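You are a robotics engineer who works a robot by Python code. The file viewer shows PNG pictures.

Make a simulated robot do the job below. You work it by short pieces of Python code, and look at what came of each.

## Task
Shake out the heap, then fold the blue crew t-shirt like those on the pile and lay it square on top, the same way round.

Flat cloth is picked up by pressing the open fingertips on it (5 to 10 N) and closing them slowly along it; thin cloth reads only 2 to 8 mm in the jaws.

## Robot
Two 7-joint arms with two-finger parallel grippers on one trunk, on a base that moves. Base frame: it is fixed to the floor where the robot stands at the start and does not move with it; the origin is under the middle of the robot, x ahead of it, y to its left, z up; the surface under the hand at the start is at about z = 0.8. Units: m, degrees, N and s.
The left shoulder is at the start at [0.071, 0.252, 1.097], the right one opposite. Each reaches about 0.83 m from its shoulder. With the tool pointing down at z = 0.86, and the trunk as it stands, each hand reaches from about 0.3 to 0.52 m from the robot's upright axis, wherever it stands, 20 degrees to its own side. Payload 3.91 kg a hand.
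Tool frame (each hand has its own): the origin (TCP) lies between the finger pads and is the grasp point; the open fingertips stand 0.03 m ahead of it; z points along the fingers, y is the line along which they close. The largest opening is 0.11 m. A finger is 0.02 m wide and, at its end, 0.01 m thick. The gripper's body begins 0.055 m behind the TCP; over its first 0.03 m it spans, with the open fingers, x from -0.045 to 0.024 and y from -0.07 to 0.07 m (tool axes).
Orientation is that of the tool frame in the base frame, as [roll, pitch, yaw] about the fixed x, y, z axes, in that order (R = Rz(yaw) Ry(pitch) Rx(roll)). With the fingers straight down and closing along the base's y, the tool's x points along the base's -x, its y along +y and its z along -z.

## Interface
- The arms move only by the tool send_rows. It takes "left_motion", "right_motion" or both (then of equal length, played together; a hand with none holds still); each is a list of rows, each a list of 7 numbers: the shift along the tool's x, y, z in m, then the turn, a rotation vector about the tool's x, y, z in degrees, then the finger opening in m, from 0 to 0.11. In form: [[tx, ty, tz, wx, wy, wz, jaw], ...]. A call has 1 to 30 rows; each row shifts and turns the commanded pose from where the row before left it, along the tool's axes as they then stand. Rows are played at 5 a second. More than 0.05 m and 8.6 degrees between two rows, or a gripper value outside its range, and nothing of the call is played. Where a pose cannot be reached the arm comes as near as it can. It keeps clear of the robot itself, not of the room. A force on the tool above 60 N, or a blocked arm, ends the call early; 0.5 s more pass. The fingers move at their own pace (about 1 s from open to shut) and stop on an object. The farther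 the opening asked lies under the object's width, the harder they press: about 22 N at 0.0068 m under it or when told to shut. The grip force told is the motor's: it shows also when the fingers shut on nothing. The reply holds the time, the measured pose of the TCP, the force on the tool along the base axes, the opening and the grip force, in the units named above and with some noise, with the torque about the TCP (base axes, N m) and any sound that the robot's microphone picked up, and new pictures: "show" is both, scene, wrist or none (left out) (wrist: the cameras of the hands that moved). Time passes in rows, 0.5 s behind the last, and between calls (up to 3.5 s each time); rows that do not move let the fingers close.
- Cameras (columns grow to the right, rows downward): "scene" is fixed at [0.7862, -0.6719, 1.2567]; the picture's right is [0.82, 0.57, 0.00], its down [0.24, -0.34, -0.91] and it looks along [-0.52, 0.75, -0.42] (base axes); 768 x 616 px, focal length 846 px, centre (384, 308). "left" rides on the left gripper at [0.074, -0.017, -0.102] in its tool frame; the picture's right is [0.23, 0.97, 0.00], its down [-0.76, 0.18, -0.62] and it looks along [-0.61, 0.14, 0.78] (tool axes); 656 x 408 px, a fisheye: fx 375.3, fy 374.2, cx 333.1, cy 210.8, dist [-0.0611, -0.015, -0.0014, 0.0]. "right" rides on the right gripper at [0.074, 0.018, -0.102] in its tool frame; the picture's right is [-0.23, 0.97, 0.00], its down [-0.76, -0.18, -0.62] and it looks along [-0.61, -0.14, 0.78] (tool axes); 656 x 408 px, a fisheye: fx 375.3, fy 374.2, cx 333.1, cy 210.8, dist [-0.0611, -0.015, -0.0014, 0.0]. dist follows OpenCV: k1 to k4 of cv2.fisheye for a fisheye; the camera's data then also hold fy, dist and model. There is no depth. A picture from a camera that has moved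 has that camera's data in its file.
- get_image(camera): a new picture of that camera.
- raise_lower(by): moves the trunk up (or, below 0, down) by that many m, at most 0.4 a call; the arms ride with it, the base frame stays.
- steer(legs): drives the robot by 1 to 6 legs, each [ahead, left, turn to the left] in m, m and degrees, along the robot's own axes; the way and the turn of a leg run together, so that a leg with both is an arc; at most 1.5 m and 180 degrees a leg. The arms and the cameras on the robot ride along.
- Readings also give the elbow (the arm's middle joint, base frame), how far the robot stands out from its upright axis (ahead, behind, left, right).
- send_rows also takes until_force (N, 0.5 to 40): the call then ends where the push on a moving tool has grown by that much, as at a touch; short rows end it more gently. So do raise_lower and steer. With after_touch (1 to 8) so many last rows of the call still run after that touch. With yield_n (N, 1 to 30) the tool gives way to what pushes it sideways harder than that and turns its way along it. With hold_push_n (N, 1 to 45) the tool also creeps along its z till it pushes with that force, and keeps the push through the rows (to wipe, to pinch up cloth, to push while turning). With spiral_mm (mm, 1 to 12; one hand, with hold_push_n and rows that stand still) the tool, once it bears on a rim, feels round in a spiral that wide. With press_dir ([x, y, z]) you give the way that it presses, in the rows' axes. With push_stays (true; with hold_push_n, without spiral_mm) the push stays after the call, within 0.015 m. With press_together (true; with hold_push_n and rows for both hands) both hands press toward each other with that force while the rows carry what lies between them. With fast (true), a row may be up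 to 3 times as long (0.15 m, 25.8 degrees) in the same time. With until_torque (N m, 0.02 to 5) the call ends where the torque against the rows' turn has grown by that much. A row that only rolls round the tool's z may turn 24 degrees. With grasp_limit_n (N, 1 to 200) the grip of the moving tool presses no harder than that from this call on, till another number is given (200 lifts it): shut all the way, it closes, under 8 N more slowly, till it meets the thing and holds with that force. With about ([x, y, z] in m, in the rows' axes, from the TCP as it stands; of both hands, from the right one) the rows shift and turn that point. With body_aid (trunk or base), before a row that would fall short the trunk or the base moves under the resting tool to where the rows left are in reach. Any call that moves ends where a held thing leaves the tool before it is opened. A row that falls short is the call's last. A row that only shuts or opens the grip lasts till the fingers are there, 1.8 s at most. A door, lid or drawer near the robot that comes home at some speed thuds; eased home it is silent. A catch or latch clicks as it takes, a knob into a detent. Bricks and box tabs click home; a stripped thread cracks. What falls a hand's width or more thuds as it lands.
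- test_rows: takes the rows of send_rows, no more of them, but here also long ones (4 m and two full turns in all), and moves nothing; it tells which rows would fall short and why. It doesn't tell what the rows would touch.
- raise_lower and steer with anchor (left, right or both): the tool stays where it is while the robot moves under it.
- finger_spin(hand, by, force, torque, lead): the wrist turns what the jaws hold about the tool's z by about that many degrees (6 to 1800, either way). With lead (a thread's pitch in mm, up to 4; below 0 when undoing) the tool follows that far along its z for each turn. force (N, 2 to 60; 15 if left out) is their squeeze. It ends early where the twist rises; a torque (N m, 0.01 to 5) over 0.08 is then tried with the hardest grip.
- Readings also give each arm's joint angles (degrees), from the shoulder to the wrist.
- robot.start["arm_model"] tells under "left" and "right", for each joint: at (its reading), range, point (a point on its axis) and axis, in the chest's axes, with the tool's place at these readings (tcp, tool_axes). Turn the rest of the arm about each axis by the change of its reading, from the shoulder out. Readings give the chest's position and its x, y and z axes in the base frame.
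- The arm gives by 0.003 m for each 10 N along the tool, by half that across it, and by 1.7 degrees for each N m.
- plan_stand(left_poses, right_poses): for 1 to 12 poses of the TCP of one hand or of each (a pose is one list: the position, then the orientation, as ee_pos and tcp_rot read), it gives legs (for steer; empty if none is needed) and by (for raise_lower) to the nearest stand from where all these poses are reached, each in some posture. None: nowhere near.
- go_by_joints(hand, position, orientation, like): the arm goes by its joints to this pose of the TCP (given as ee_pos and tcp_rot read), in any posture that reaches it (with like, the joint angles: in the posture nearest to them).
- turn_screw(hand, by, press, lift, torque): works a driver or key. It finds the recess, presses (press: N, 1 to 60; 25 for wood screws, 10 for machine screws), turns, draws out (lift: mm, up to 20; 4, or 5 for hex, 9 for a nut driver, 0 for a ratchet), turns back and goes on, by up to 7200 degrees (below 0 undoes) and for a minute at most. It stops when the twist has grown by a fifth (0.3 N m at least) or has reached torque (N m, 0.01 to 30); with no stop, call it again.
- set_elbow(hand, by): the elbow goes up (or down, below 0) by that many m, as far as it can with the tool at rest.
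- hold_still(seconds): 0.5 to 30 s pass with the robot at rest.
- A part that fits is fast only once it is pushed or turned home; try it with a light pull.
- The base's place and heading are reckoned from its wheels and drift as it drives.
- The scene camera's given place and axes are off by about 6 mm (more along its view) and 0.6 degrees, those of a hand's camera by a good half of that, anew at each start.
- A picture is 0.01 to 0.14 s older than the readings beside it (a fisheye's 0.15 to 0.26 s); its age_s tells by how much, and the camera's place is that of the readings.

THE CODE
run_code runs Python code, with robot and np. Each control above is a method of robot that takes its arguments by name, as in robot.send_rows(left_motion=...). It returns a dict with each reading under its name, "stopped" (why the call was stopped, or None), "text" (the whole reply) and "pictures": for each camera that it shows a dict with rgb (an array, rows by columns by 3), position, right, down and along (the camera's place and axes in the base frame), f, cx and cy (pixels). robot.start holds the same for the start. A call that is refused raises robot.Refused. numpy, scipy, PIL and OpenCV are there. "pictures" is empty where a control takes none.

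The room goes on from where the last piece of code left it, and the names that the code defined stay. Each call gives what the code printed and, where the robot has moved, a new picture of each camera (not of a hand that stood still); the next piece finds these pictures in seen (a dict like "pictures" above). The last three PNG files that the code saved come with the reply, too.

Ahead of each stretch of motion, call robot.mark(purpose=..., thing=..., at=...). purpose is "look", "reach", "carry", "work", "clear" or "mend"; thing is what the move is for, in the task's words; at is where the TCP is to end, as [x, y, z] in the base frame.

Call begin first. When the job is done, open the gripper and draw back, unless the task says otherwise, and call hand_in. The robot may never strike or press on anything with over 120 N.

Request:
begin()

```text
The code runs in /workdir/runs/start0.
t: 0.0
left_ee_pos: [0.4335, -0.0057, 1.1273]
left_tcp_rot: [-179.7, 0.5, -179.9]
left_force: [0.0, 0.0, 0.0]
left_torque: [0.0, 0.0, 0.0]
left_finger_gap: 0.1101
left_grasp_force: 0.1
left_joint angles: [149.7, 11.7, -87.8, 90.2, 118.8, -97.3, 81.2]
left_elbow: [0.3591, 0.29, 1.2619]
right_ee_pos: [0.3378, -0.2751, 1.1145]
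right_tcp_rot: [179.4, -0.1, -180.0]
right_force: [0.0, 0.0, 0.0]
right_torque: [0.0, 0.0, 0.0]
right_finger_gap: 0.1101
right_grasp_force: 0.0
right_joint angles: [22.6, 129.0, 35.8, 127.2, 135.6, -83.7, 50.1]
right_elbow: [0.1241, -0.5001, 1.315]
trunk travel left (down, up): [-0.361, 0.153]
robot x, y, heading: [0.0031, -0.0023, -0.2]
stands out: [0.48, 0.3, 0.35, 0.57]
chest position: [0.0541, 0.0001, 1.1066]
chest axes: [[0.8659, 0.0, -0.5002], [0.0, 1.0, 0.0], [0.5002, 0.0, 0.8659]]
at 0 s; pictures: scene, right, left
```

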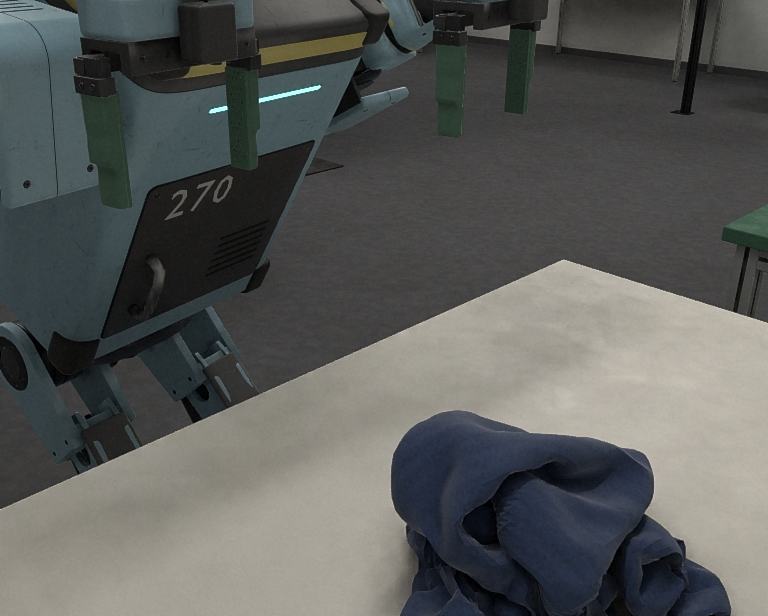

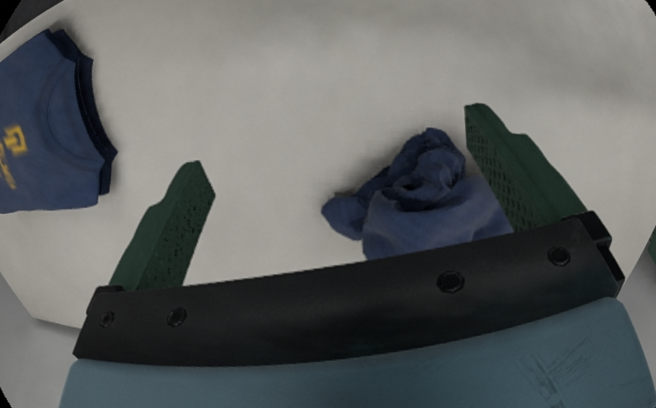

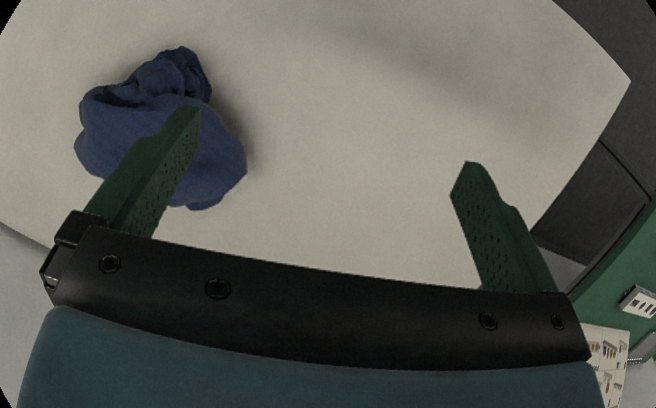

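```python
import numpy as np, cv2
from PIL import Image
from scipy.spatial.transform import Rotation as Rot
print(robot.start.keys())
for k,v in robot.start['pictures'].items():
    print(k,{a:(b if a!='rgb' else b.shape) for a,b in v.items()})
print(robot.start['arm_model'])
print([m for m in dir(robot) if not m.startswith('_')])
```

```text
dict_keys(['stopped', 'text', 't', 'left_ee_pos', 'left_tcp_rot', 'left_force', 'left_torque', 'left_finger_gap', 'left_grasp_force', 'left_joint angles', 'left_elbow', 'right_ee_pos', 'right_tcp_rot', 'right_force', 'right_torque', 'right_finger_gap', 'right_grasp_force', 'right_joint angles', 'right_elbow', 'trunk travel left (down, up)', 'robot x, y, heading', 'stands out', 'chest position', 'chest axes', 'pictures', 'arm_model'])
scene {'position': array([ 0.7862, -0.6719,  1.2567]), 'right': array([0.8213, 0.5705, 0.    ]), 'down': array([ 0.2372, -0.3415, -0.9094]), 'along': array([-0.5188,  0.7469, -0.4158]), 'f': 846.2, 'cx': 384.0, 'cy': 308.0, 'age_s': 0.088, 'rgb': (616, 768, 3)}
right {'position': array([ 0.265 , -0.258 ,  1.2166]), 'right': array([0.2274, 0.9738, 0.0088]), 'down': array([ 0.7613, -0.1834,  0.6219]), 'along': array([ 0.6072, -0.1347, -0.7831]), 'f': 375.3, 'cx': 333.1, 'cy': 210.8, 'fy': 374.2, 'dist': array([-0.0611, -0.015 , -0.0014,  0.    ]), 'model': 'fisheye', 'age_s': 0.214, 'rgb': (408, 656, 3)}
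left {'position': array([ 0.3586, -0.0228,  1.2283]), 'right': array([-0.2284,  0.9735, -0.0073]), 'down': array([0.7548, 0.1818, 0.6303]), 'along': array([ 0.615 ,  0.1384, -0.7763]), 'f': 375.3, 'cx': 333.1, 'cy': 210.8, 'fy': 374.2, 'dist': array([-0.0611, -0.015 , -0.0014,  0.    ]), 'model': 'fisheye', 'age_s': 0.233, 'rgb': (408, 656, 3)}
{'left': {'at': [149.71, 11.67, -87.75, 90.24, 118.85, -97.27, 81.15], 'range': [[-66.0, 170.0], [-23.0, 147.0], [-147.0, 147.0], [2.0, 144.0], [-164.0, 164.0], [-115.0, 115.0], [-172.0, 172.0]], 'point': [[0.02, 0.182, 0.0], [0.02, 0.252, 0.0], [0.0693, 0.2722, 0.0844], [0.1864, 0.29, 0.2872], [0.2078, 0.1997, 0.3314], [0.2216, -0.0049, 0.3713], [0.2495, -0.0052, 0.3239]], 'axis': [[0.0, -1.0, 0.0], [-0.8635, 0.0, 0.5044], [-0.494, -0.2024, -0.8456], [0.8668, -0.0384, -0.4972], [-0.0661, 0.9794, -0.1909], [-0.8511, -0.1552, -0.5015], [-0.5082, 0.0044, 0.8612]], 'slides': [False, False, False, False, False, False, False], 'tcp': [0.3181, -0.0058, 0.2076], 'tool_axes': [[-0.8612, -0.0014, -0.5082], [0.001, 1.0, -0.0045], [0.5082, -0.0044, -0.8612]]}, 'right': {'at': [22.58, 129.01, 35.8, 127.23, 135.63, -83.74, 50.08], 'range': [[-66.0, 170.0], [-23.0, 147.0], [-147.0, 147.0], [2.0, 144.0], [-164.0, 164.0], [-115.0, 115.0], [-172.0, 172.0]], 'point': [[0.02, -0.182, 0.0], [0.02, -0.252, 0.0], [-0.0041, -0.3296, 0.058], [-0.0432, -0.4996, 0.2154], [0.0208, -0.4364, 0.2652], [0.1468, -0.2769, 0.3133], [0.1743, -0.2764, 0.2657]], 'axis': [[0.0, -1.0, 0.0], [-0.9233, 0.0, -0.384], [-0.2417, -0.777, 0.5812], [-0.7822, 0.5105, 0.3572], [0.6035, 0.7633, 0.2305], [0.6675, -0.6417, 0.3776], [0.4993, 0.0096, -0.8664]], 'slides': [False, False, False, False, False, False, False], 'tcp': [0.2417, -0.2751, 0.1487], 'tool_axes': [[-0.8664, 0.0001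, -0.4993], [-0.0047, 1.0, 0.0084], [0.4993, 0.0096, -0.8664]]}}
['Refused', 'start']
at 0 s; pictures: none, as the robot has not moved
```

```python
def proj(p, P):
    P=np.asarray(P,float); d=P-p['position']
    x=d@p['right']; y=d@p['down']; z=d@p['along']
    if p.get('model')=='fisheye':
        r=np.hypot(x,y); th=np.arctan2(r,z); k=p['dist']
        td=th*(1+k[0]*th**2+k[1]*th**4+k[2]*th**6+k[3]*th**8)
        s=td/np.maximum(r,1e-9)
        u=p['f']*x*s+p['cx']; v=p['fy']*y*s+p['cy']
        bad=th>1.25
    else:
        u=p['f']*x/z+p['cx']; v=p['f']*y/z+p['cy']; bad=z<=0
    u=np.where(bad,-1e4,u); v=np.where(bad,-1e4,v)
    return np.stack([u,v],-1)
def ray(p,u,v):
    if p.get('model')=='fisheye':
        a=(u-p['cx'])/p['f']; b=(v-p['cy'])/p['fy']; td=np.hypot(a,b); th=td; k=p['dist']
        for _ in range(30):
            f=th*(1+k[0]*th**2+k[1]*th**4+k[2]*th**6)-td
            th-=f/(1+3*k[0]*th**2+5*k[1]*th**4+7*k[2]*th**6)
        d=np.sin(th)*(a*p['right']+b*p['down'])/max(td,1e-9)+np.cos(th)*p['along']
    else:
        d=(u-p['cx'])/p['f']*p['right']+(v-p['cy'])/p['f']*p['down']+p['along']
    return d/np.linalg.norm(d)
def hit(p,u,v,z=0.8):
    d=ray(p,u,v); return p['position']+d*(z-p['position'][2])/d[2]
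def tri(*obs):
    A=np.zeros((3,3)); b=np.zeros(3); L=[]
    for p,u,v in obs:
        d=ray(p,u,v); M=np.eye(3)-np.outer(d,d); A+=M; b+=M@p['position']; L.append((M,p['position']))
    X=np.linalg.solve(A,b)
    return X,[round(float(np.linalg.norm(M@(X-o))),4) for M,o in L]
def ortho(p,z=0.8,xr=(0.1,1.1),yr=(-0.9,0.7),res=0.0015,grid=0.1,gain=1.0):
    xs=np.arange(xr[1],xr[0],-res); ys=np.arange(yr[1],yr[0],-res)
    X,Y=np.meshgrid(xs,ys,indexing='ij')
    uv=proj(p,np.stack([X,Y,np.full_like(X,z)],-1)).astype(np.float32)
    im=cv2.remap(p['rgb'],uv[...,0],uv[...,1],cv2.INTER_CUBIC)
    if gain!=1: im=(255*np.clip(im/255.,0,1)**(1/gain)).astype(np.uint8)
    im=np.ascontiguousarray(im)
    if grid:
        ov=im.copy()
        for x in np.arange(np.ceil(xr[0]/grid)*grid,xr[1],grid):
            r=int(round((xr[1]-x)/res)); cv2.line(ov,(0,r),(im.shape[1],r),(255,255,0),1); cv2.putText(im,f'{x:.2f}',(2,r-2),0,0.4,(255,60,60),1);cv2.putText(ov,f'{x:.2f}',(2,r-2),0,0.4,(255,60,60),1)
        for y in np.arange(np.ceil(yr[0]/grid)*grid,yr[1],grid):
            c=int(round((yr[1]-y)/res)); cv2.line(ov,(c,0),(c,im.shape[0]),(255,255,0),1); cv2.putText(im,f'{y:.2f}',(c+2,12),0,0.4,(255,60,60),1);cv2.putText(ov,f'{y:.2f}',(c+2,12),0,0.4,(255,60,60),1)
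        im=cv2.addWeighted(im,0.7,ov,0.3,0)
    return im
def save(im,n): Image.fromarray(im).save(n+'.png')
def zoom(p,box=None,s=2,gain=1.0):
    im=p['rgb'] if box is None else p['rgb'][box[1]:box[3],box[0]:box[2]]
    im=cv2.resize(im,None,fx=s,fy=s,interpolation=cv2.INTER_CUBIC)
    return (255*(im/255.)**(1/gain)).astype(np.uint8)
S0=robot.start['pictures']
for k in S0: save(ortho(S0[k]),'o_'+k)
print(hit(S0['scene'],564,260),hit(S0['scene'],0,510),hit(S0['scene'],767,322))
print(tri((S0['scene'],564,260),(S0['left'],631,81)))
```

```text
[0.33785548 0.44111999 0.8       ] [ 0.1837406  -0.37857113  0.8       ] [0.63446439 0.38754136 0.8       ]
(array([0.33370591, 0.45100135, 0.79581583]), [0.0002, 0.0002])
at 0 s; pictures: o_scene.png, o_right.png, o_left.png
```

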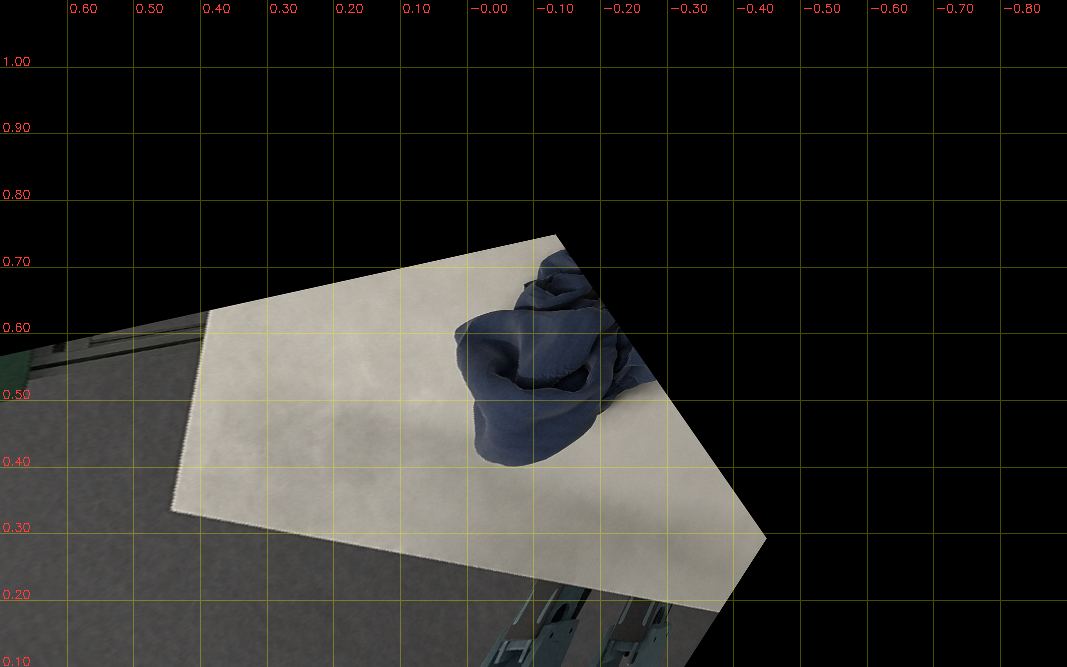

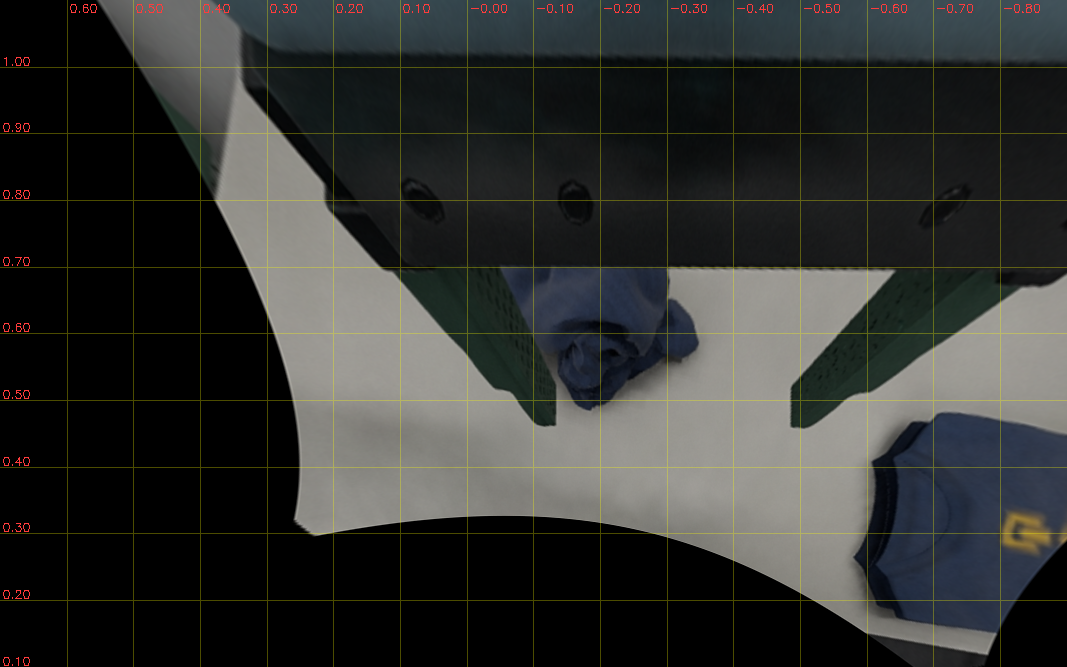

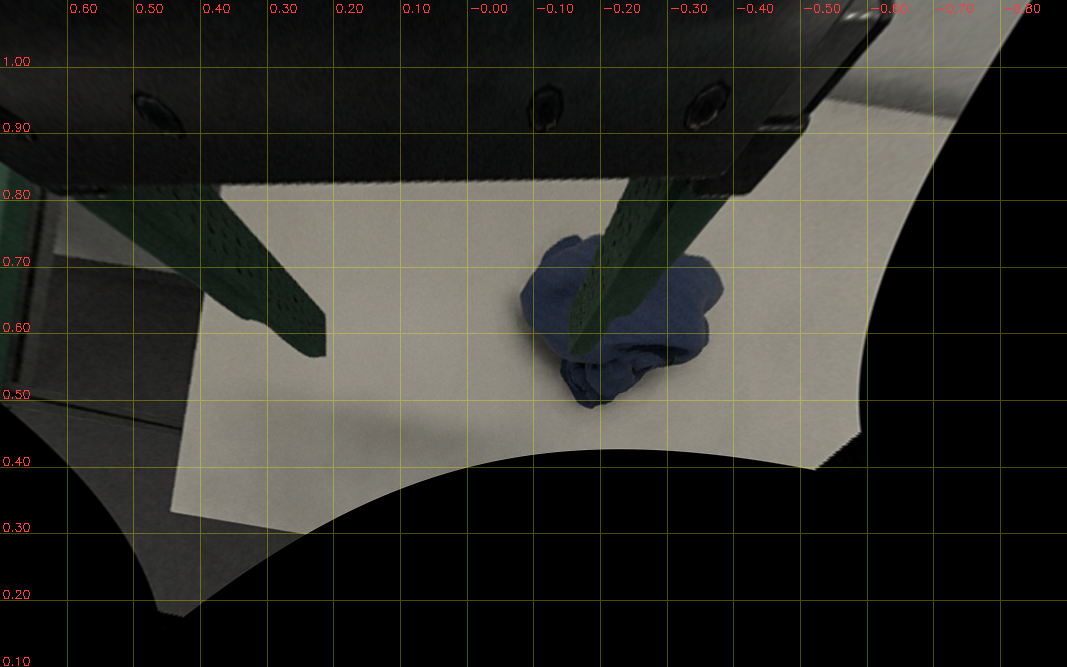

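```python
def stack(cam,n=6):
    ps=[robot.get_image(camera=cam) for _ in range(n)]
    p=ps[-1]['pictures'][cam] if 'pictures' in ps[-1] else ps[-1]
    q=dict(p); q['rgb']=np.mean([(r['pictures'][cam] if 'pictures' in r else r)['rgb'] for r in ps],0).astype(np.uint8)
    return q
R0=stack('right'); SC0=stack('scene'); L0=stack('left')
save(zoom(R0,(0,0,200,340),4,1.5),'a')
save(zoom(SC0,(360,390,768,616),3,1.8),'b')
save(ortho(R0,z=0.83,xr=(0.0,1.1),yr=(-1.5,-0.3),gain=1.4),'c')
```

```text
at 0 s; pictures: a.png, b.png, c.png
```

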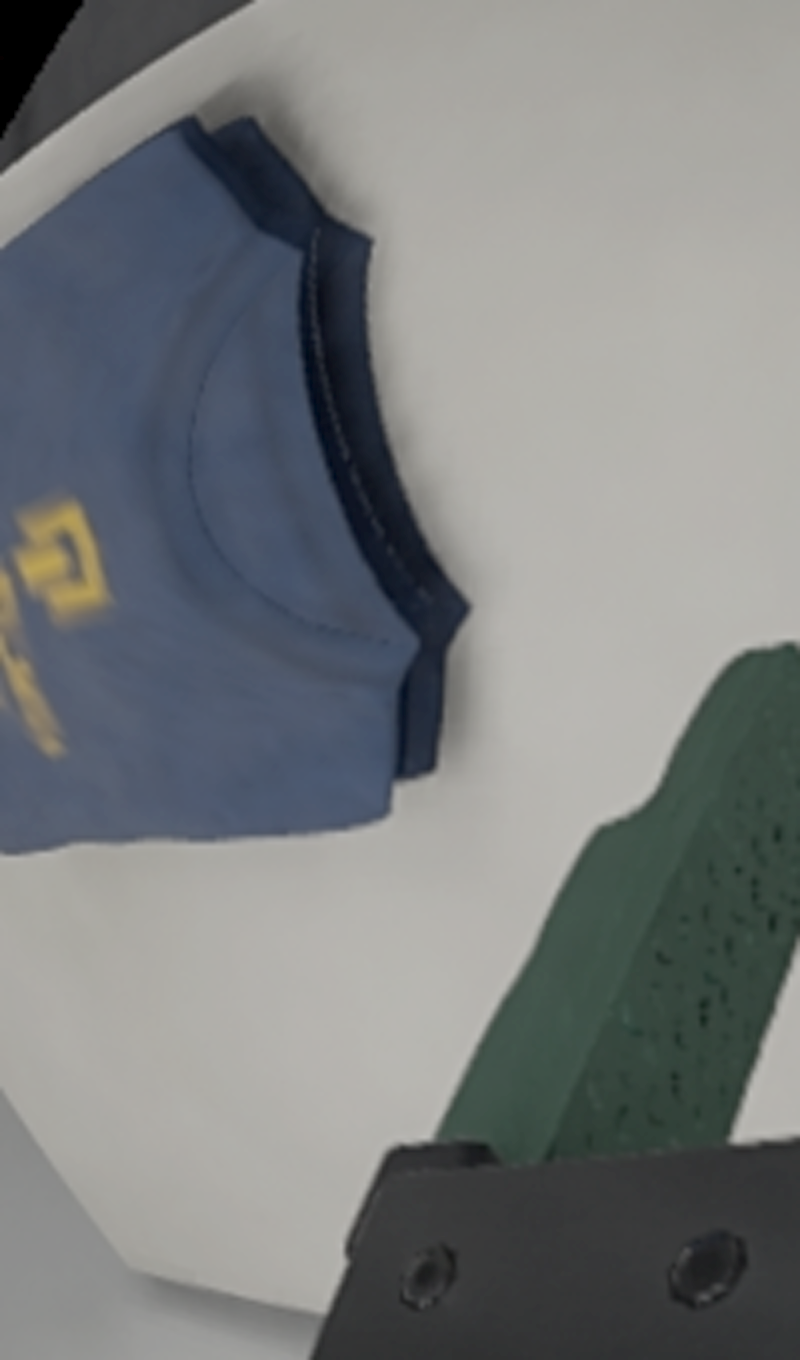

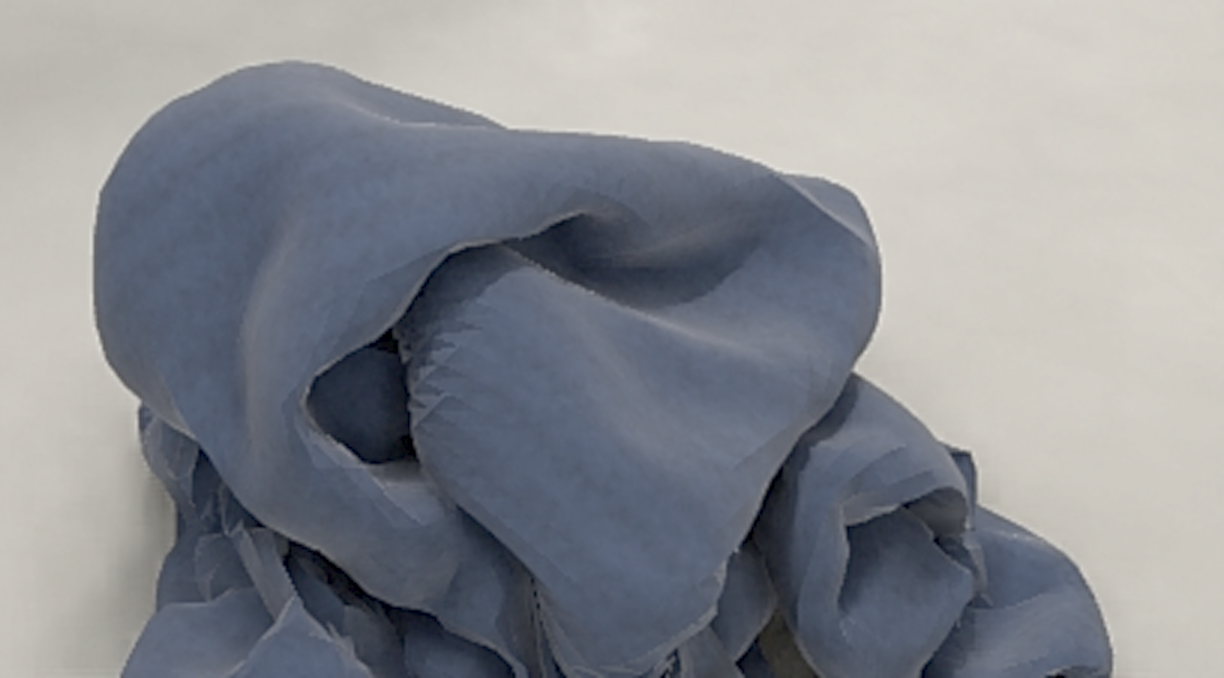

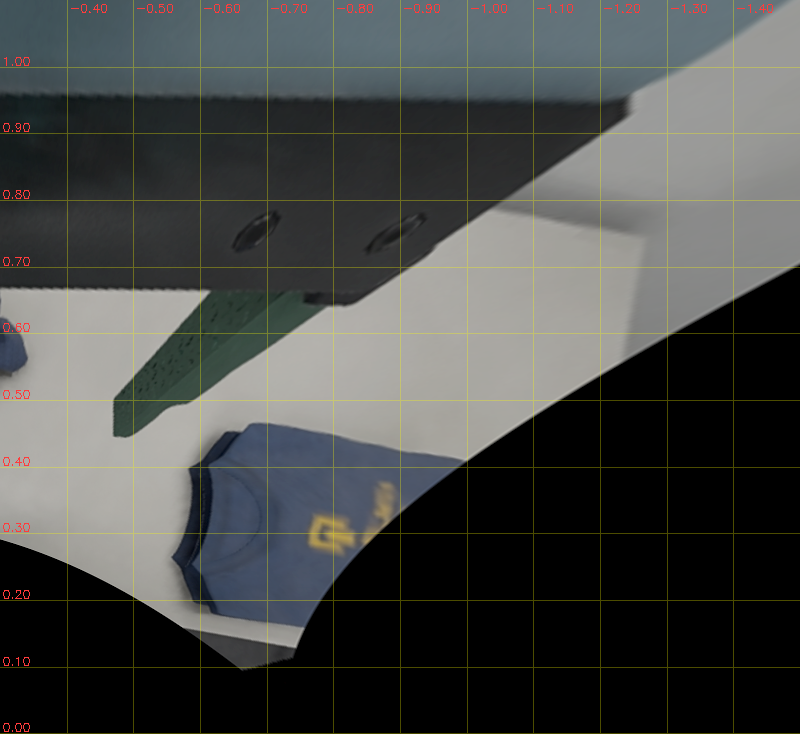

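```python
R0=stack('right',12); L0=stack('left',12); SC0=stack('scene',12)
save(zoom(R0,(310,110,530,270),5,1.9),'a')
save(zoom(L0,(60,35,260,220),5,1.9),'b')
g=cv2.cvtColor(zoom(SC0,(380,400,740,616),3.5),cv2.COLOR_RGB2GRAY)
save(np.clip((g.astype(float)-15)*3.5,0,255).astype(np.uint8),'c')
```

```text
at 0 s; pictures: a.png, b.png, c.png
```

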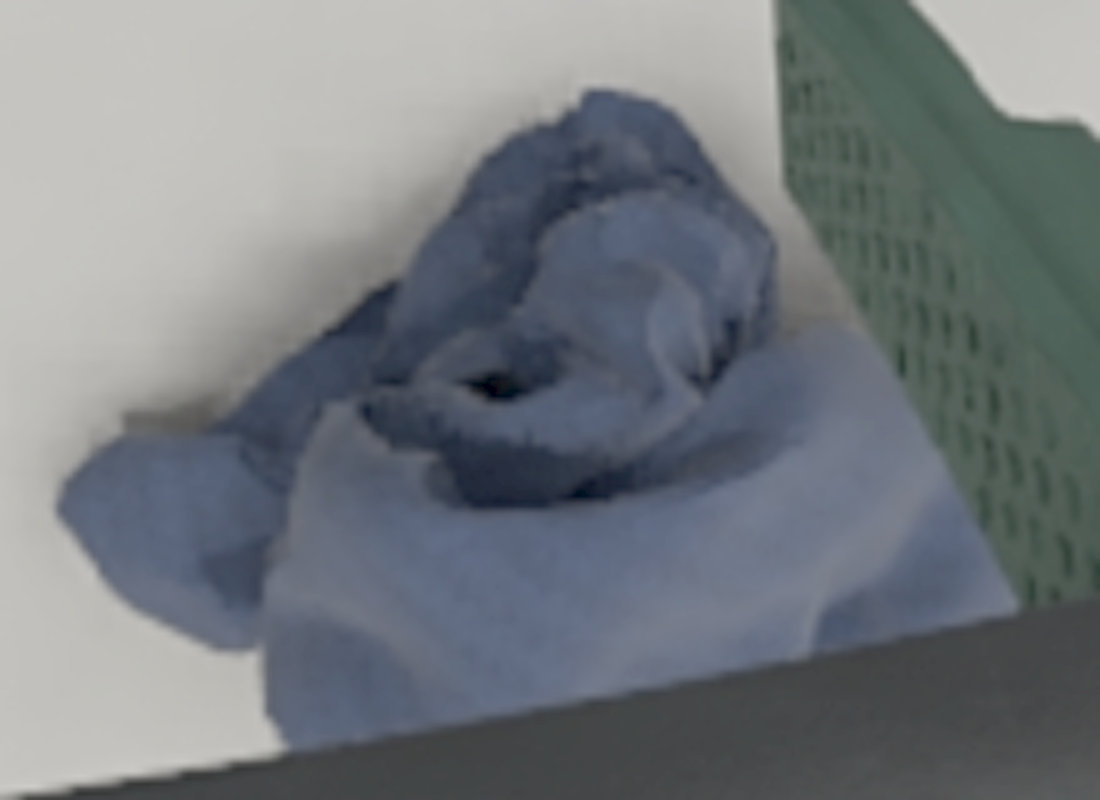

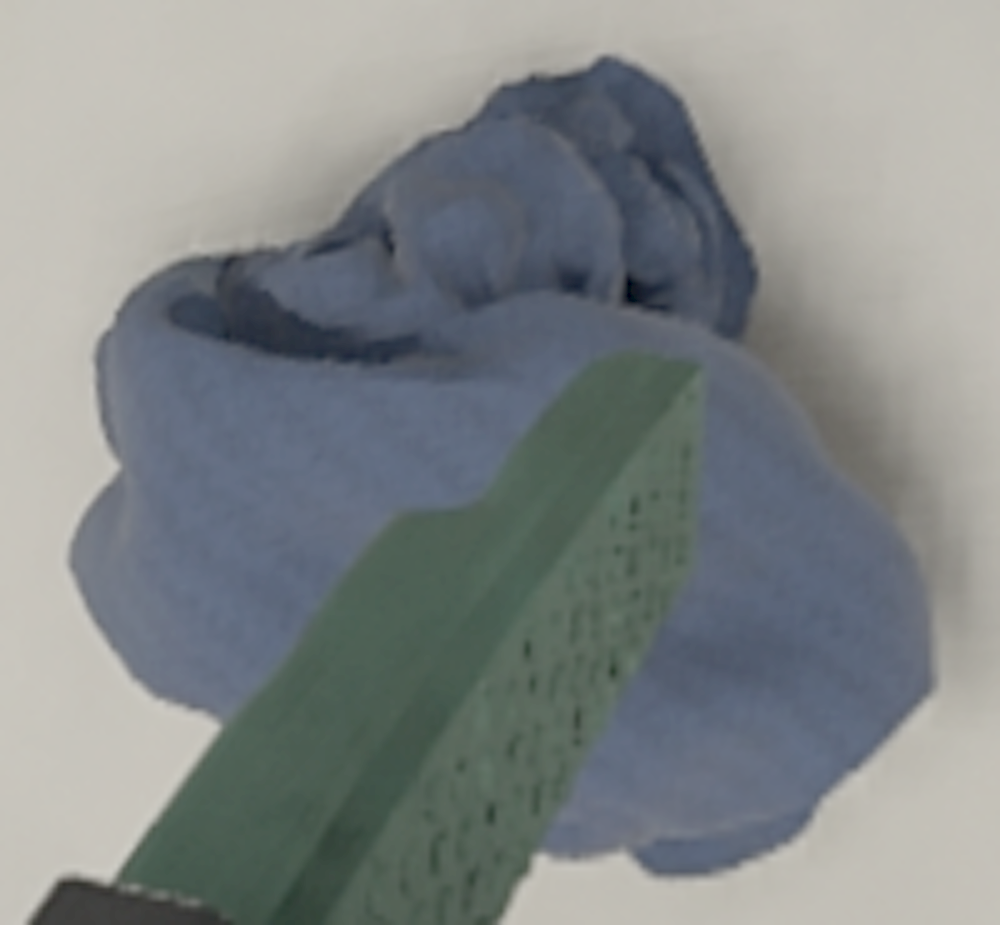

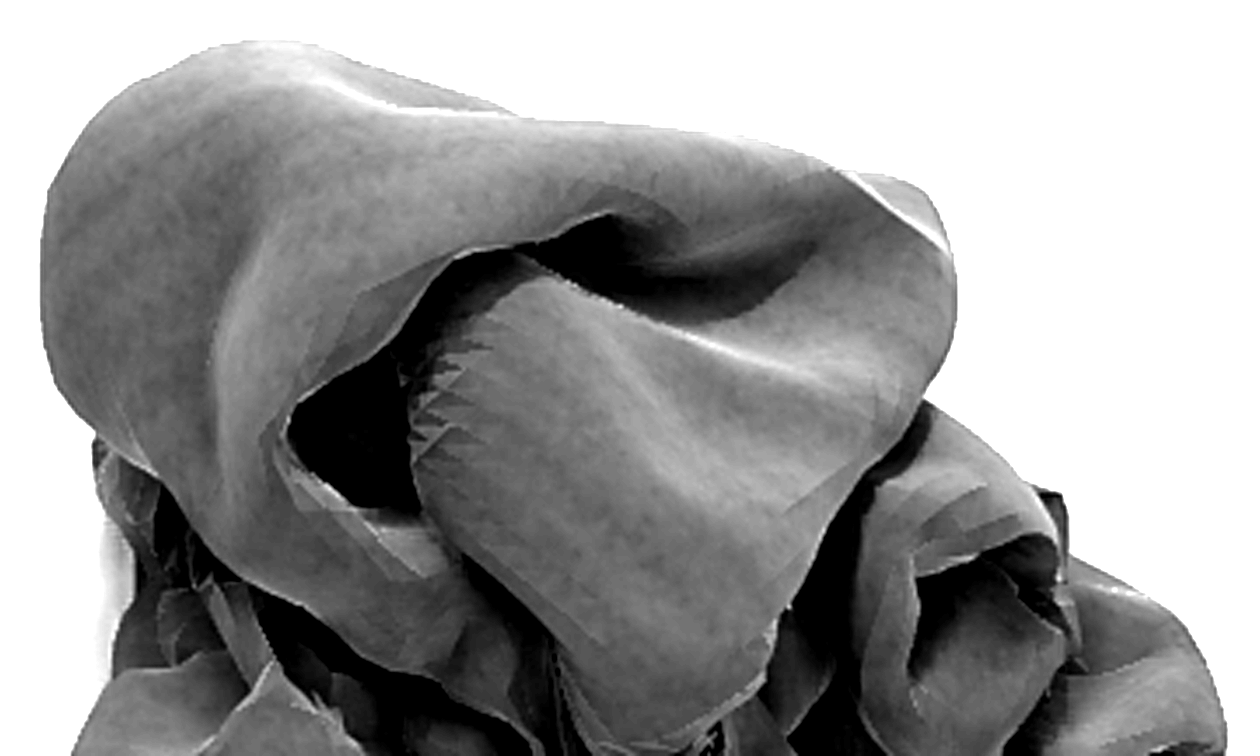

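```python
def bluemask(p):
    im=p['rgb'].astype(float); r,g,b=im[...,0],im[...,1],im[...,2]
    return (b>1.18*g)&(b>1.25*r)
def notbg(p):
    im=p['rgb'].astype(float); return ~((im.mean(-1)>85)&(im[...,2]<1.1*im[...,0]))
xs=np.arange(0.4,0.85,0.005); ys=np.arange(-0.45,0.05,0.005); zs=np.arange(0.8,1.02,0.005)
G=np.stack(np.meshgrid(xs,ys,zs,indexing='ij'),-1)
occ=np.ones(G.shape[:3],bool)
for p in (R0,L0,SC0):
    uv=np.round(proj(p,G)).astype(int); m=notbg(p); H,W=m.shape
    ins=(uv[...,0]>=0)&(uv[...,0]<W)&(uv[...,1]>=0)&(uv[...,1]<H)
    occ&=~ins|m[np.clip(uv[...,1],0,H-1),np.clip(uv[...,0],0,W-1)]
h=np.where(occ,G[...,2],0.8).max(-1)
np.set_printoptions(linewidth=200,precision=4,suppress=True)
print('    ',np.round(ys[::-4]*100).astype(int))
for i in range(len(xs)-1,-1,-4): print(f'{xs[i]:.2f}',np.round((h[i,::-4]-0.8)*100).astype(int))

TH=np.radians(-10.4)
U=np.array([np.cos(TH),np.sin(TH),0]); V=np.array([-np.sin(TH),np.cos(TH),0]); Z=np.array([0,0,1.])
def T(u,v,z): return U*u+V*v+Z*z
def toT(P): P=np.asarray(P); return np.array([P@U,P@V,P[2]])
ST=dict(robot.start)
def upd(r):
    for k,v in r.items():
        if k not in('pictures',): ST[k]=v
    return r
def pose(h): return np.array(ST[h+'_ee_pos'],float),Rot.from_euler('xyz',ST[h+'_tcp_rot'],degrees=True)
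def brief(r):
    print('t',r.get('t'),'stopped:',r.get('stopped'))
    for h in('left','right'):
        if h+'_ee_pos' in r: print(' ',h,'pos',np.round(r[h+'_ee_pos'],4),'T',np.round(toT(r[h+'_ee_pos']),3),'rot',r[h+'_tcp_rot'],'F',r[h+'_force'],'gap',r[h+'_finger_gap'],'gf',r[h+'_grasp_force'],'q',r[h+'_joint angles'])
    print('  base',r.get('robot x, y, heading'),'chest',r.get('chest position'))
print(robot.test_rows(right_motion=[[-0.25,0.07,0.2,0,0,0,0.1]])['text'])
print(robot.test_rows(left_motion=[[-0.15,-0.17,0.22,0,0,0,0.1]])['text'])
print(robot.test_rows(left_motion=[[-0.25,0.2,0.29,0,0,0,0.1]])['text'])
```

```text
[  5   3   1  -1  -3  -5  -7  -9 -11 -13 -15 -17 -19 -21 -23 -25 -27 -29 -31 -33 -35 -37 -39 -42 -44]
0.85 [22 22 22 22 22 22 22 22 22 22 22 22 22 22 22 22 22 22 22 22 22 22 17 16 14]
0.83 [22 22 22 22 22 22 22 22 22 22 22 22 22 22 22 22 22 22 22 22 22 19 17 15 10]
0.81 [22 22 22 22 22 22 22 22 22 22 22 22 22 22 22 22 22 22 22 22 20 19 17 12 11]
0.79 [22 22 22 22 22 22 22 22 22 22 22 22 22 22 22 22 22 22 22 22 20 18 10 13 13]
0.77 [22 22 22 22 22 22 22 22 22 22 22 22 22 22 22 22 22 22 22 21 20 15 14 14 14]
0.75 [22 22 22 22 22 22 22 22 22 22 22 22 22 22 22 22 22 13 15 17 19 15 15 15 15]
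0.73 [22 22 22 22 22 22 22 22 22 22 22 22 22  8 10 12 13 15 17 19 17 17 17 17 22]
0.71 [22 22 22 22 22 22 22 22  0  2  4  5  7  9 11 13 15 17 18 18 18 18 18 17 22]
0.69 [22 22 22 22 22 22 22 22  1  4  5  7  9 11 12 16 19 21 20 20 20 20  0 22 22]
0.67 [22 22 22 22 22 22 22 22  3  5  6 11 14 15 17 18 19 17  6 21 21 20 22 22 22]
0.65 [20 22 22 22 22 22 22 22  8 10 11 13 14 15 17 18 19  8  7  0 22 22 22 22 22]
0.63 [20 22 22 22 22 22 22 22  9 10 11 13 14 15 16 11 11  9  8  0  0 22 22 22 17]
0.61 [ 0 22 22 22 22 22 22  7  9 10 11 12 13 15 13 13 12 10  4  2  0 22 22  0 16]
0.59 [ 0  0  0  0  0  0  6  7  8  9 11 12 13 14 15 14 13  7  6  3 22 21  0  0 15]
0.57 [ 0  0  0  0  0  0  0  6  8  9 10 11 13 14 15 15 12  8  6  2  0  0  0  0 14]
0.55 [ 0  0  0  0  0  0  0  6  7  9 10 11 13 14 15 13 11  8  0  0  0  0  0  0  0]
0.53 [ 0  0  0  0  0  0 22 22 22 22 22 22 22 13 14 14 10  0  0  0  0  0  0  0  0]
0.51 [ 0  0  0  0  0 22 22 22 22 22 22 22 22 12 12  0  0  0  0  0  0  0  0  0  0]
0.49 [ 0  0  0  0  0  0 22 22 22 22 22 22 21  0  0  0  0  0 22 22 22 22 22 22  0]
0.47 [ 0  0  0  0  0  0  0 22 22 22 22 22  0  0  0  0  0  0  0  0  0  0  0  0  0]
0.45 [ 0  0  0  0  0  0  0  0 22 22  0  0  0  0  0  0  0  0  0  0  0  0  0  0 22]
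0.43 [ 0  0  0  0  0  0  0  0  0  0  0  0  0  0  0  0  0  0  0  0  0  0  0 22 22]
0.41 [ 0  0  0  0  0  0  0  0  0  0 14  0  0  0  0  0  0  0  0  0  0  0 22 22 22]
every row is in reach
left hand would fall short: row 1 (row 1: the arm would meet the robot's body; short by 0.113 m and 0.0 degrees; no clear posture reaches the last pose from here; it does with the base 0.071 m ahead and -0.071 to the left; it does with the tool turned by [-21.0, -21.0, 0.0] degrees about the base axes; with body_aid the robot looks for a place from which the rows are in reach)
every row is in reach
at 0 s; pictures: scene
```

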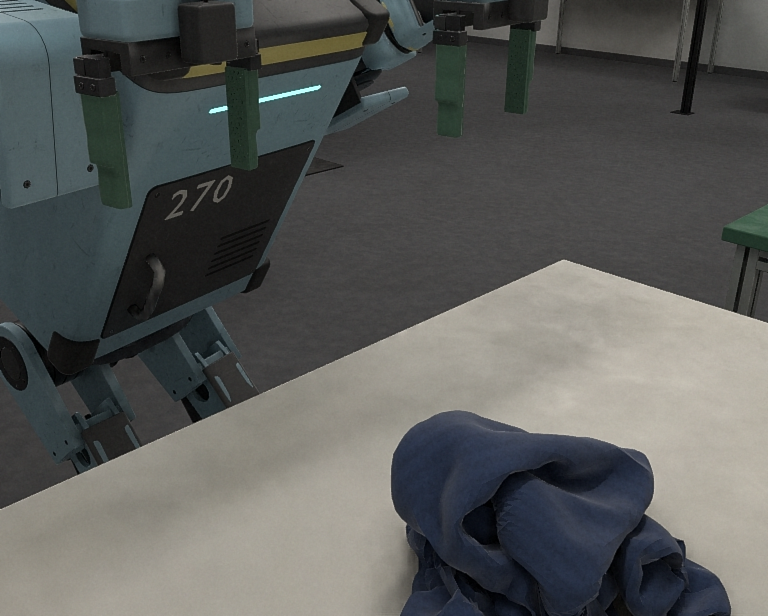

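```python
from scipy.spatial.transform import Slerp
from scipy.interpolate import PchipInterpolator, CubicSpline
RD=Rot.from_matrix(np.diag([-1.,1,-1]))
def RZ(a): return Rot.from_euler('z',a,degrees=True)
def RY(a): return Rot.from_euler('y',a,degrees=True)
def RX(a): return Rot.from_euler('x',a,degrees=True)
def ori(yaw=0,tilt=0,roll=0):
    # fingers down, tilted forward by tilt, turned to yaw; roll about the tool's own z
    return RZ(yaw)*RY(-tilt)*RD*RZ(roll)
JAW={'left':0.11,'right':0.11}
def to_rows(h,poses):
    p,R=pose(h); rows=[]
    for q,Q,j in poses:
        rows.append([*map(float,R.inv().apply(q-p)),*map(float,np.degrees((R.inv()*Q).as_rotvec())),float(np.clip(j,0,0.11))]); p,R=q,Q
    return rows
def plan(wl,step=0.042,astep=7.5,ease=True,nmin=1):
    # wl: {hand:[(pos,Rot or None,jaw or None),...]} with equal numbers of waypoints
    K=len(next(iter(wl.values()))); D={}
    seg=np.zeros(K)
    for h,w in wl.items():
        p,R=pose(h); P=[p];Rs=[R];J=[JAW[h]]
        for q,Q,j in w:
            P.append(np.array(P[-1] if q is None else q,float)); Rs.append(Rs[-1] if Q is None else Q); J.append(J[-1] if j is None else j)
        D[h]=(np.array(P),Rs,J)
        for i in range(K): seg[i]=max(seg[i],np.linalg.norm(P[i+1]-P[i])/step,np.degrees((Rs[i].inv()*Rs[i+1]).magnitude())/astep,0.3)
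    s=np.r_[0,np.cumsum(seg)]
    n=max(nmin,int(np.ceil(s[-1]+(1.5 if ease else 0))))
    while True:
        w=np.ones(n)
        if ease and n>=4: w[0]=0.5; w[-1]=0.35; w[-2]=0.75
        t=np.cumsum(w)/w.sum()*s[-1]; t[-1]=s[-1]; out={}; ok=True
        for h,(P,Rs,J) in D.items():
            pp=PchipInterpolator(s,P)(t); rr=Slerp(s,Rot.concatenate(Rs))(np.minimum(t,s[-1])); jj=np.interp(t,s,J)
            out[h]=to_rows(h,[(pp[i],rr[i],jj[i]) for i in range(n)])
            a=np.array(out[h])
            if np.linalg.norm(a[:,:3],axis=1).max()>step*1.17 or np.linalg.norm(a[:,3:6],axis=1).max()>astep*1.13: ok=False
        if ok: return out
        n+=1
def test(rows):
    n=len(next(iter(rows.values())))
    if n>30:
        k=int(np.ceil(n/30)); r2={}
        for h,rs in rows.items():
            p=np.zeros(3);R=Rot.identity();pl,Rl=p,R;o=[]
            for i,r in enumerate(rs):
                p=p+R.apply(r[:3]);R=R*Rot.from_rotvec(np.radians(r[3:6]))
                if i%k==k-1 or i==n-1:
                    o.append([*map(float,Rl.inv().apply(p-pl)),*map(float,np.degrees((Rl.inv()*R).as_rotvec())),r[6]]);pl,Rl=p,R
            r2[h]=o
        rows=r2
    t=robot.test_rows(**{h+'_motion':r for h,r in rows.items()})['text']; print(n,'rows:',t); return t.startswith('every row')
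def play(rows,quiet=False,**kw):
    n=len(next(iter(rows.values()))); m=int(np.ceil(n/30)); c=int(np.ceil(n/m))
    for i in range(0,n,c):
        r=upd(robot.send_rows(**{h+'_motion':x[i:i+c] for h,x in rows.items()},**kw))
        for h,x in rows.items(): JAW[h]=x[i:i+c][-1][6]
        if r['stopped']: break
    if not quiet: brief(r)
    return r
def go(wl,step=0.042,astep=7.5,check=True,**kw):
    rows=plan(wl,step,astep)
    if check and not test(rows): raise RuntimeError('not in reach')
    return play(rows,**kw)
def mark(purpose,thing,at): robot.mark(purpose=purpose,thing=thing,at=[float(round(x,3)) for x in at])
mark('reach','heap (blue crew t-shirt)',[0.57,-0.235,0.90])
r=go({'right':[([0.55,-0.24,1.05],ori(-10.4,0),0.09)]})
R1=stack('right',8); save(zoom(R1,(130,0,560,290),2.6,1.8),'a')
```

```text
7 rows: every row is in reach
t 1.9 stopped: None
  left pos [ 0.4334 -0.0059  1.1275] T [0.427 0.072 1.128] rot [-179.8, 0.6, -179.9] F [0.0, -0.1, 0.0] gap 0.1101 gf 0.0 q [149.8, 11.7, -87.7, 90.2, 118.9, -97.3, 81.2]
  right pos [ 0.55   -0.2401  1.0504] T [ 0.584 -0.137  1.05 ] rot [179.8, -0.1, 169.5] F [0.3, 0.0, 0.0] gap 0.0909 gf 0.0 q [-24.4, 142.8, 61.3, 88.6, 118.0, -85.8, 53.7]
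  base [0.0031, -0.0023, -0.2] chest [0.054, -0.0, 1.1064]
at 2 s; pictures: scene, right, a.png
```

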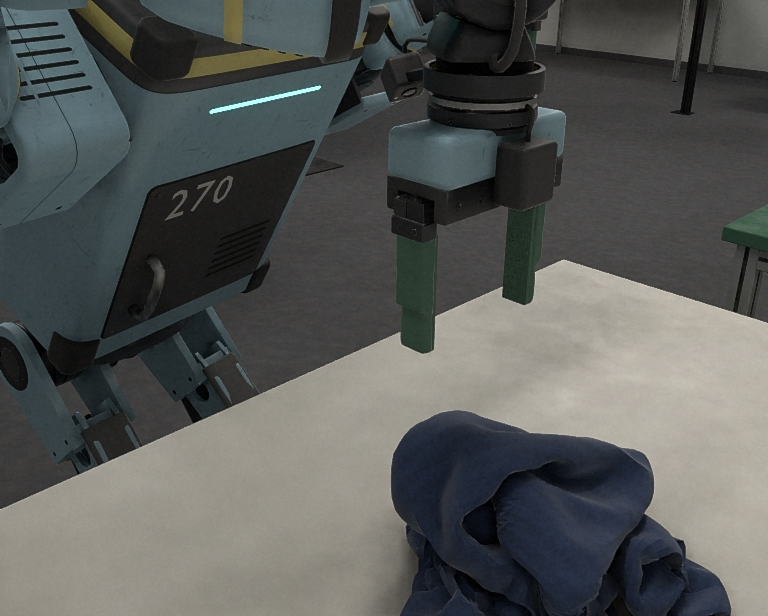

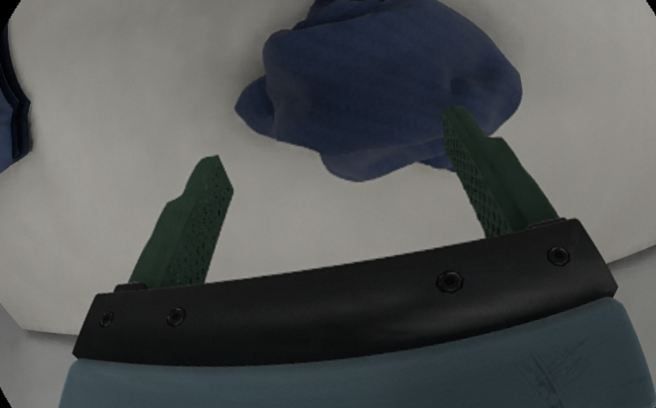

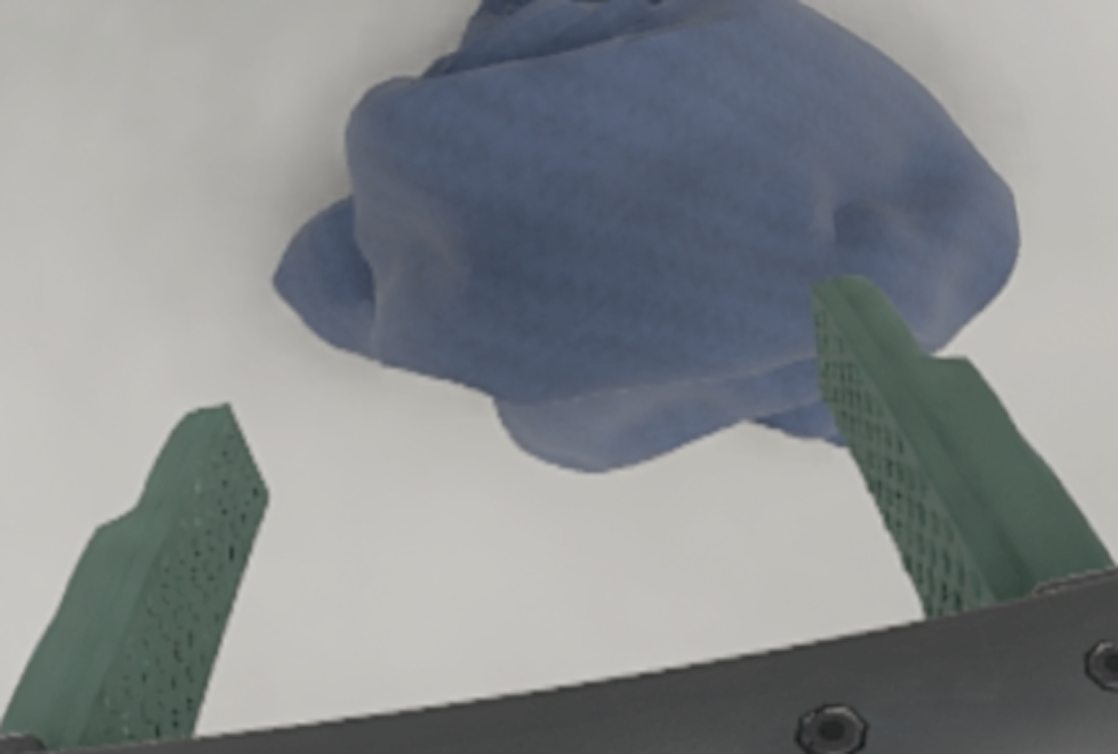

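```python
AM=robot.start['arm_model']
def fk(h,q):
    m=AM[h]; R=np.eye(3); t=np.zeros(3); pts=[]
    for i in range(7):
        a=np.array(m['axis'][i]); a=a/np.linalg.norm(a); p=np.array(m['point'][i]); pts.append(R@p+t)
        Ri=Rot.from_rotvec(a*np.radians(q[i]-m['at'][i])).as_matrix()
        t=R@(p-Ri@p)+t; R=R@Ri
    C=np.array(ST['chest axes']).T; c=np.array(ST['chest position'])
    return C@(R@np.array(m['tcp'])+t)+c, Rot.from_matrix(C@R@np.array(m['tool_axes']).T), np.array(pts)@C.T+c
for h in('left','right'):
    p,R,pts=fk(h,ST[h+'_joint angles']); print(h,p,R.as_euler('xyz',degrees=True),pts[[1,3,5]])
g=[0.575,-0.235,0.895]
for top,o in [([0.52,-0.15,1.62],ori(10,75)),([0.52,-0.15,1.62],ori(30,90)),([0.50,-0.15,1.70],ori(20,100)),([0.52,-0.15,1.55],ori(10,60))]:
    test(plan({'right':[(g,None,0.09),([0.57,-0.22,1.15],ori(-5,15),0),(top,o,0)]}))
```

```text
left [ 0.4332 -0.0057  1.128 ] [-179.6969    0.5761 -179.8401] [[ 0.0713  0.252   1.0964]
 [ 0.3588  0.2901  1.2623]
 [ 0.4314 -0.0046  1.3181]]
right [ 0.5502 -0.24    1.0505] [179.7592  -0.0648 169.5548] [[ 0.0713 -0.252   1.0964]
 [ 0.3083 -0.4323  1.2482]
 [ 0.5502 -0.2408  1.2405]]
29 rows: right hand would fall short: row 19, 20, 21, 22, 23, 24, 25, 26, 27, 28, 29 (row 19: joint 2 at its end (1 is at the shoulder); short by 0.022 m and 3.0 degrees; the last pose is in reach with the trunk moved by 0.05 m; with body_aid the robot looks for a place from which the rows are in reach)
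29 rows: right hand would fall short: row 25, 26, 27, 28, 29 (row 25: joint 2 at its end (1 is at the shoulder); short by 0.021 m and 3.0 degrees; another posture of the arm reaches the last pose; with body_aid the robot looks for a place from which the rows are in reach)
32 rows: right hand would fall short: row 12, 13, 14, 15, 16 (row 12: joint 2 at its end (1 is at the shoulder); short by 0.036 m and 6.0 degrees; another posture of the arm reaches the last pose; with body_aid the robot looks for a place from which the rows are in reach)
27 rows: right hand would fall short: row 18, 19, 20, 21, 22, 23, 24, 25, 26, 27 (row 18: joint 2 at its end (1 is at the shoulder); short by 0.011 m and 1.0 degrees; another posture of the arm reaches the last pose; with body_aid the robot looks for a place from which the rows are in reach)
at 2 s; pictures: scene
```

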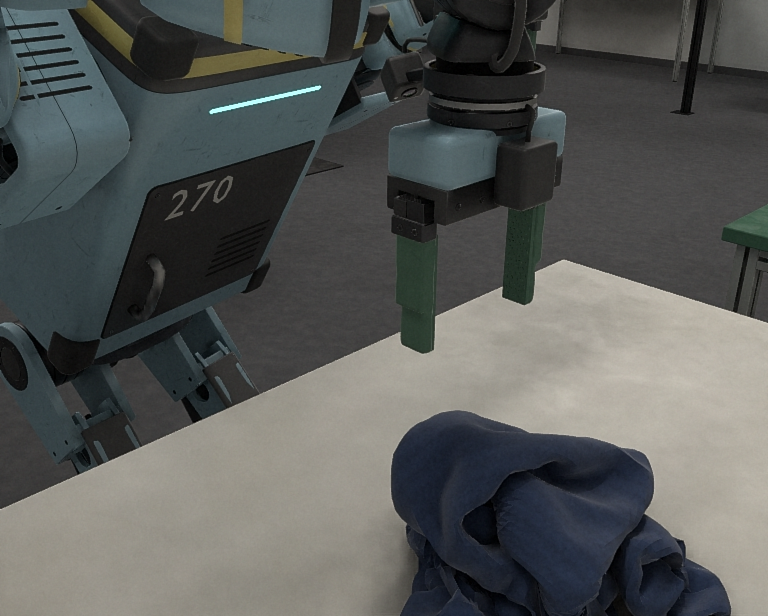

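```python
from scipy.optimize import least_squares
def ik(h,p,R,q0,wq=1e-3):
    lo,hi=np.array(AM[h]['range']).T; q0=np.clip(q0,lo+2.1,hi-2.1)
    def f(q):
        a,B,_=fk(h,q); return np.r_[(a-p)*10,(R.inv()*B).as_rotvec()*2,wq*np.radians(q-q0)]
    s=least_squares(f,q0,bounds=(lo+2,hi-2),max_nfev=60); a,B,pts=fk(h,s.x)
    return s.x,np.linalg.norm(a-p),pts[3]
for q0 in ([-24,140,61,88,118,-85,53],[130,30,-90,90,118,-85,80],[130,30,90,90,-118,-85,-80],[130,30,-90,90,-60,85,-100],[130,30,90,90,60,85,100]):
    for p,o in [([0.55,-0.24,1.05],ori(-10.4)),(g,ori(-10.4)),([0.52,-0.15,1.62],ori(10,75))]:
        q,e,el=ik('right',np.array(p),o,np.array(q0,float)); print(np.round(q),round(e,4),el)
    print()
for top,o in [([0.48,-0.28,1.65],ori(30,75)),([0.46,-0.22,1.65],ori(45,80)),([0.45,-0.25,1.70],ori(40,90)),([0.50,-0.25,1.60],ori(40,80))]:
    test(plan({'right':[(g,None,0.09),([0.54,-0.26,1.15],ori(5,20),0),(top,o,0)]}))
```

```text
[-26. 142.  63.  89. 117. -87.  54.] 0.0 [ 0.3102 -0.4343  1.2426]
[-42. 144.  60.  88. 106. -72.  56.] 0.0 [ 0.3474 -0.4245  1.1719]
[  3. 145.  90.  75.  88. -60.  37.] 0.0623 [ 0.2017 -0.4184  1.3552]

[140.  41. -95.  89. 105. -99.  59.] 0.0 [ 0.3275 -0.447   1.1862]
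[ 127.   39. -102.   88.   96.  -82.   58.] 0.0 [ 0.3468 -0.4395  1.1224]
[168.  -7.  -0.  35.   7. -96.   4.] 0.004 [ 0.2703 -0.2137  1.3622]

[ 167.  -21.  145.   80. -138.  -79.  -19.] 0.026 [ 0.3069 -0.1488  1.3097]
[ 148.  -21.  145.   78. -129.  -66.  -22.] 0.0259 [ 0.362  -0.1488  1.2249]
[168.  -7.   0.  35.   7. -96.   4.] 0.004 [ 0.2703 -0.2137  1.3622]

[ 140.   41.  -95.   89.  -75.   98. -121.] 0.0 [ 0.3271 -0.4469  1.1875]
[ 127.   39. -103.   88.  -84.   82. -122.] 0.0 [ 0.3469 -0.439   1.1251]
[ 168.   -2.  -17.   36. -156.   95. -170.] 0.005 [ 0.2725 -0.2347  1.3627]

[167. -21. 145.  80.  42.  79. 161.] 0.026 [ 0.307  -0.1488  1.3097]
[148. -21. 145.  78.  51.  66. 158.] 0.0259 [ 0.362  -0.1488  1.2249]
[168. -18.  35.  42. 151.  96. 170.] 0.0094 [ 0.2681 -0.1639  1.3517]

30 rows: right hand would fall short: row 27, 28, 29, 30 (row 27: joint 2 at its end (1 is at the shoulder); short by 0.033 m and 4.0 degrees; the last pose is in reach with the trunk moved by 0.1 m; with body_aid the robot looks for a place from which the rows are in reach)
30 rows: right hand would fall short: row 27, 28, 29, 30 (row 27: joint 2 at its end (1 is at the shoulder); short by 0.015 m and 2.0 degrees; the last pose is in reach with the trunk moved by 0.1 m; with body_aid the robot looks for a place from which the rows are in reach)
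32 rows: right hand would fall short: row 15, 16 (row 15: joint 2 at its end (1 is at the shoulder); short by 0.059 m and 8.0 degrees; the last pose is in reach with the trunk moved by 0.1 m; with body_aid the robot looks for a place from which the rows are in reach)
29 rows: right hand would fall short: row 29 (row 29: joint 2 at its end (1 is at the shoulder); short by 0.012 m and 2.0 degrees; another posture of the arm reaches the last pose; with body_aid the robot looks for a place from which the rows are in reach)
at 2 s; pictures: scene
```

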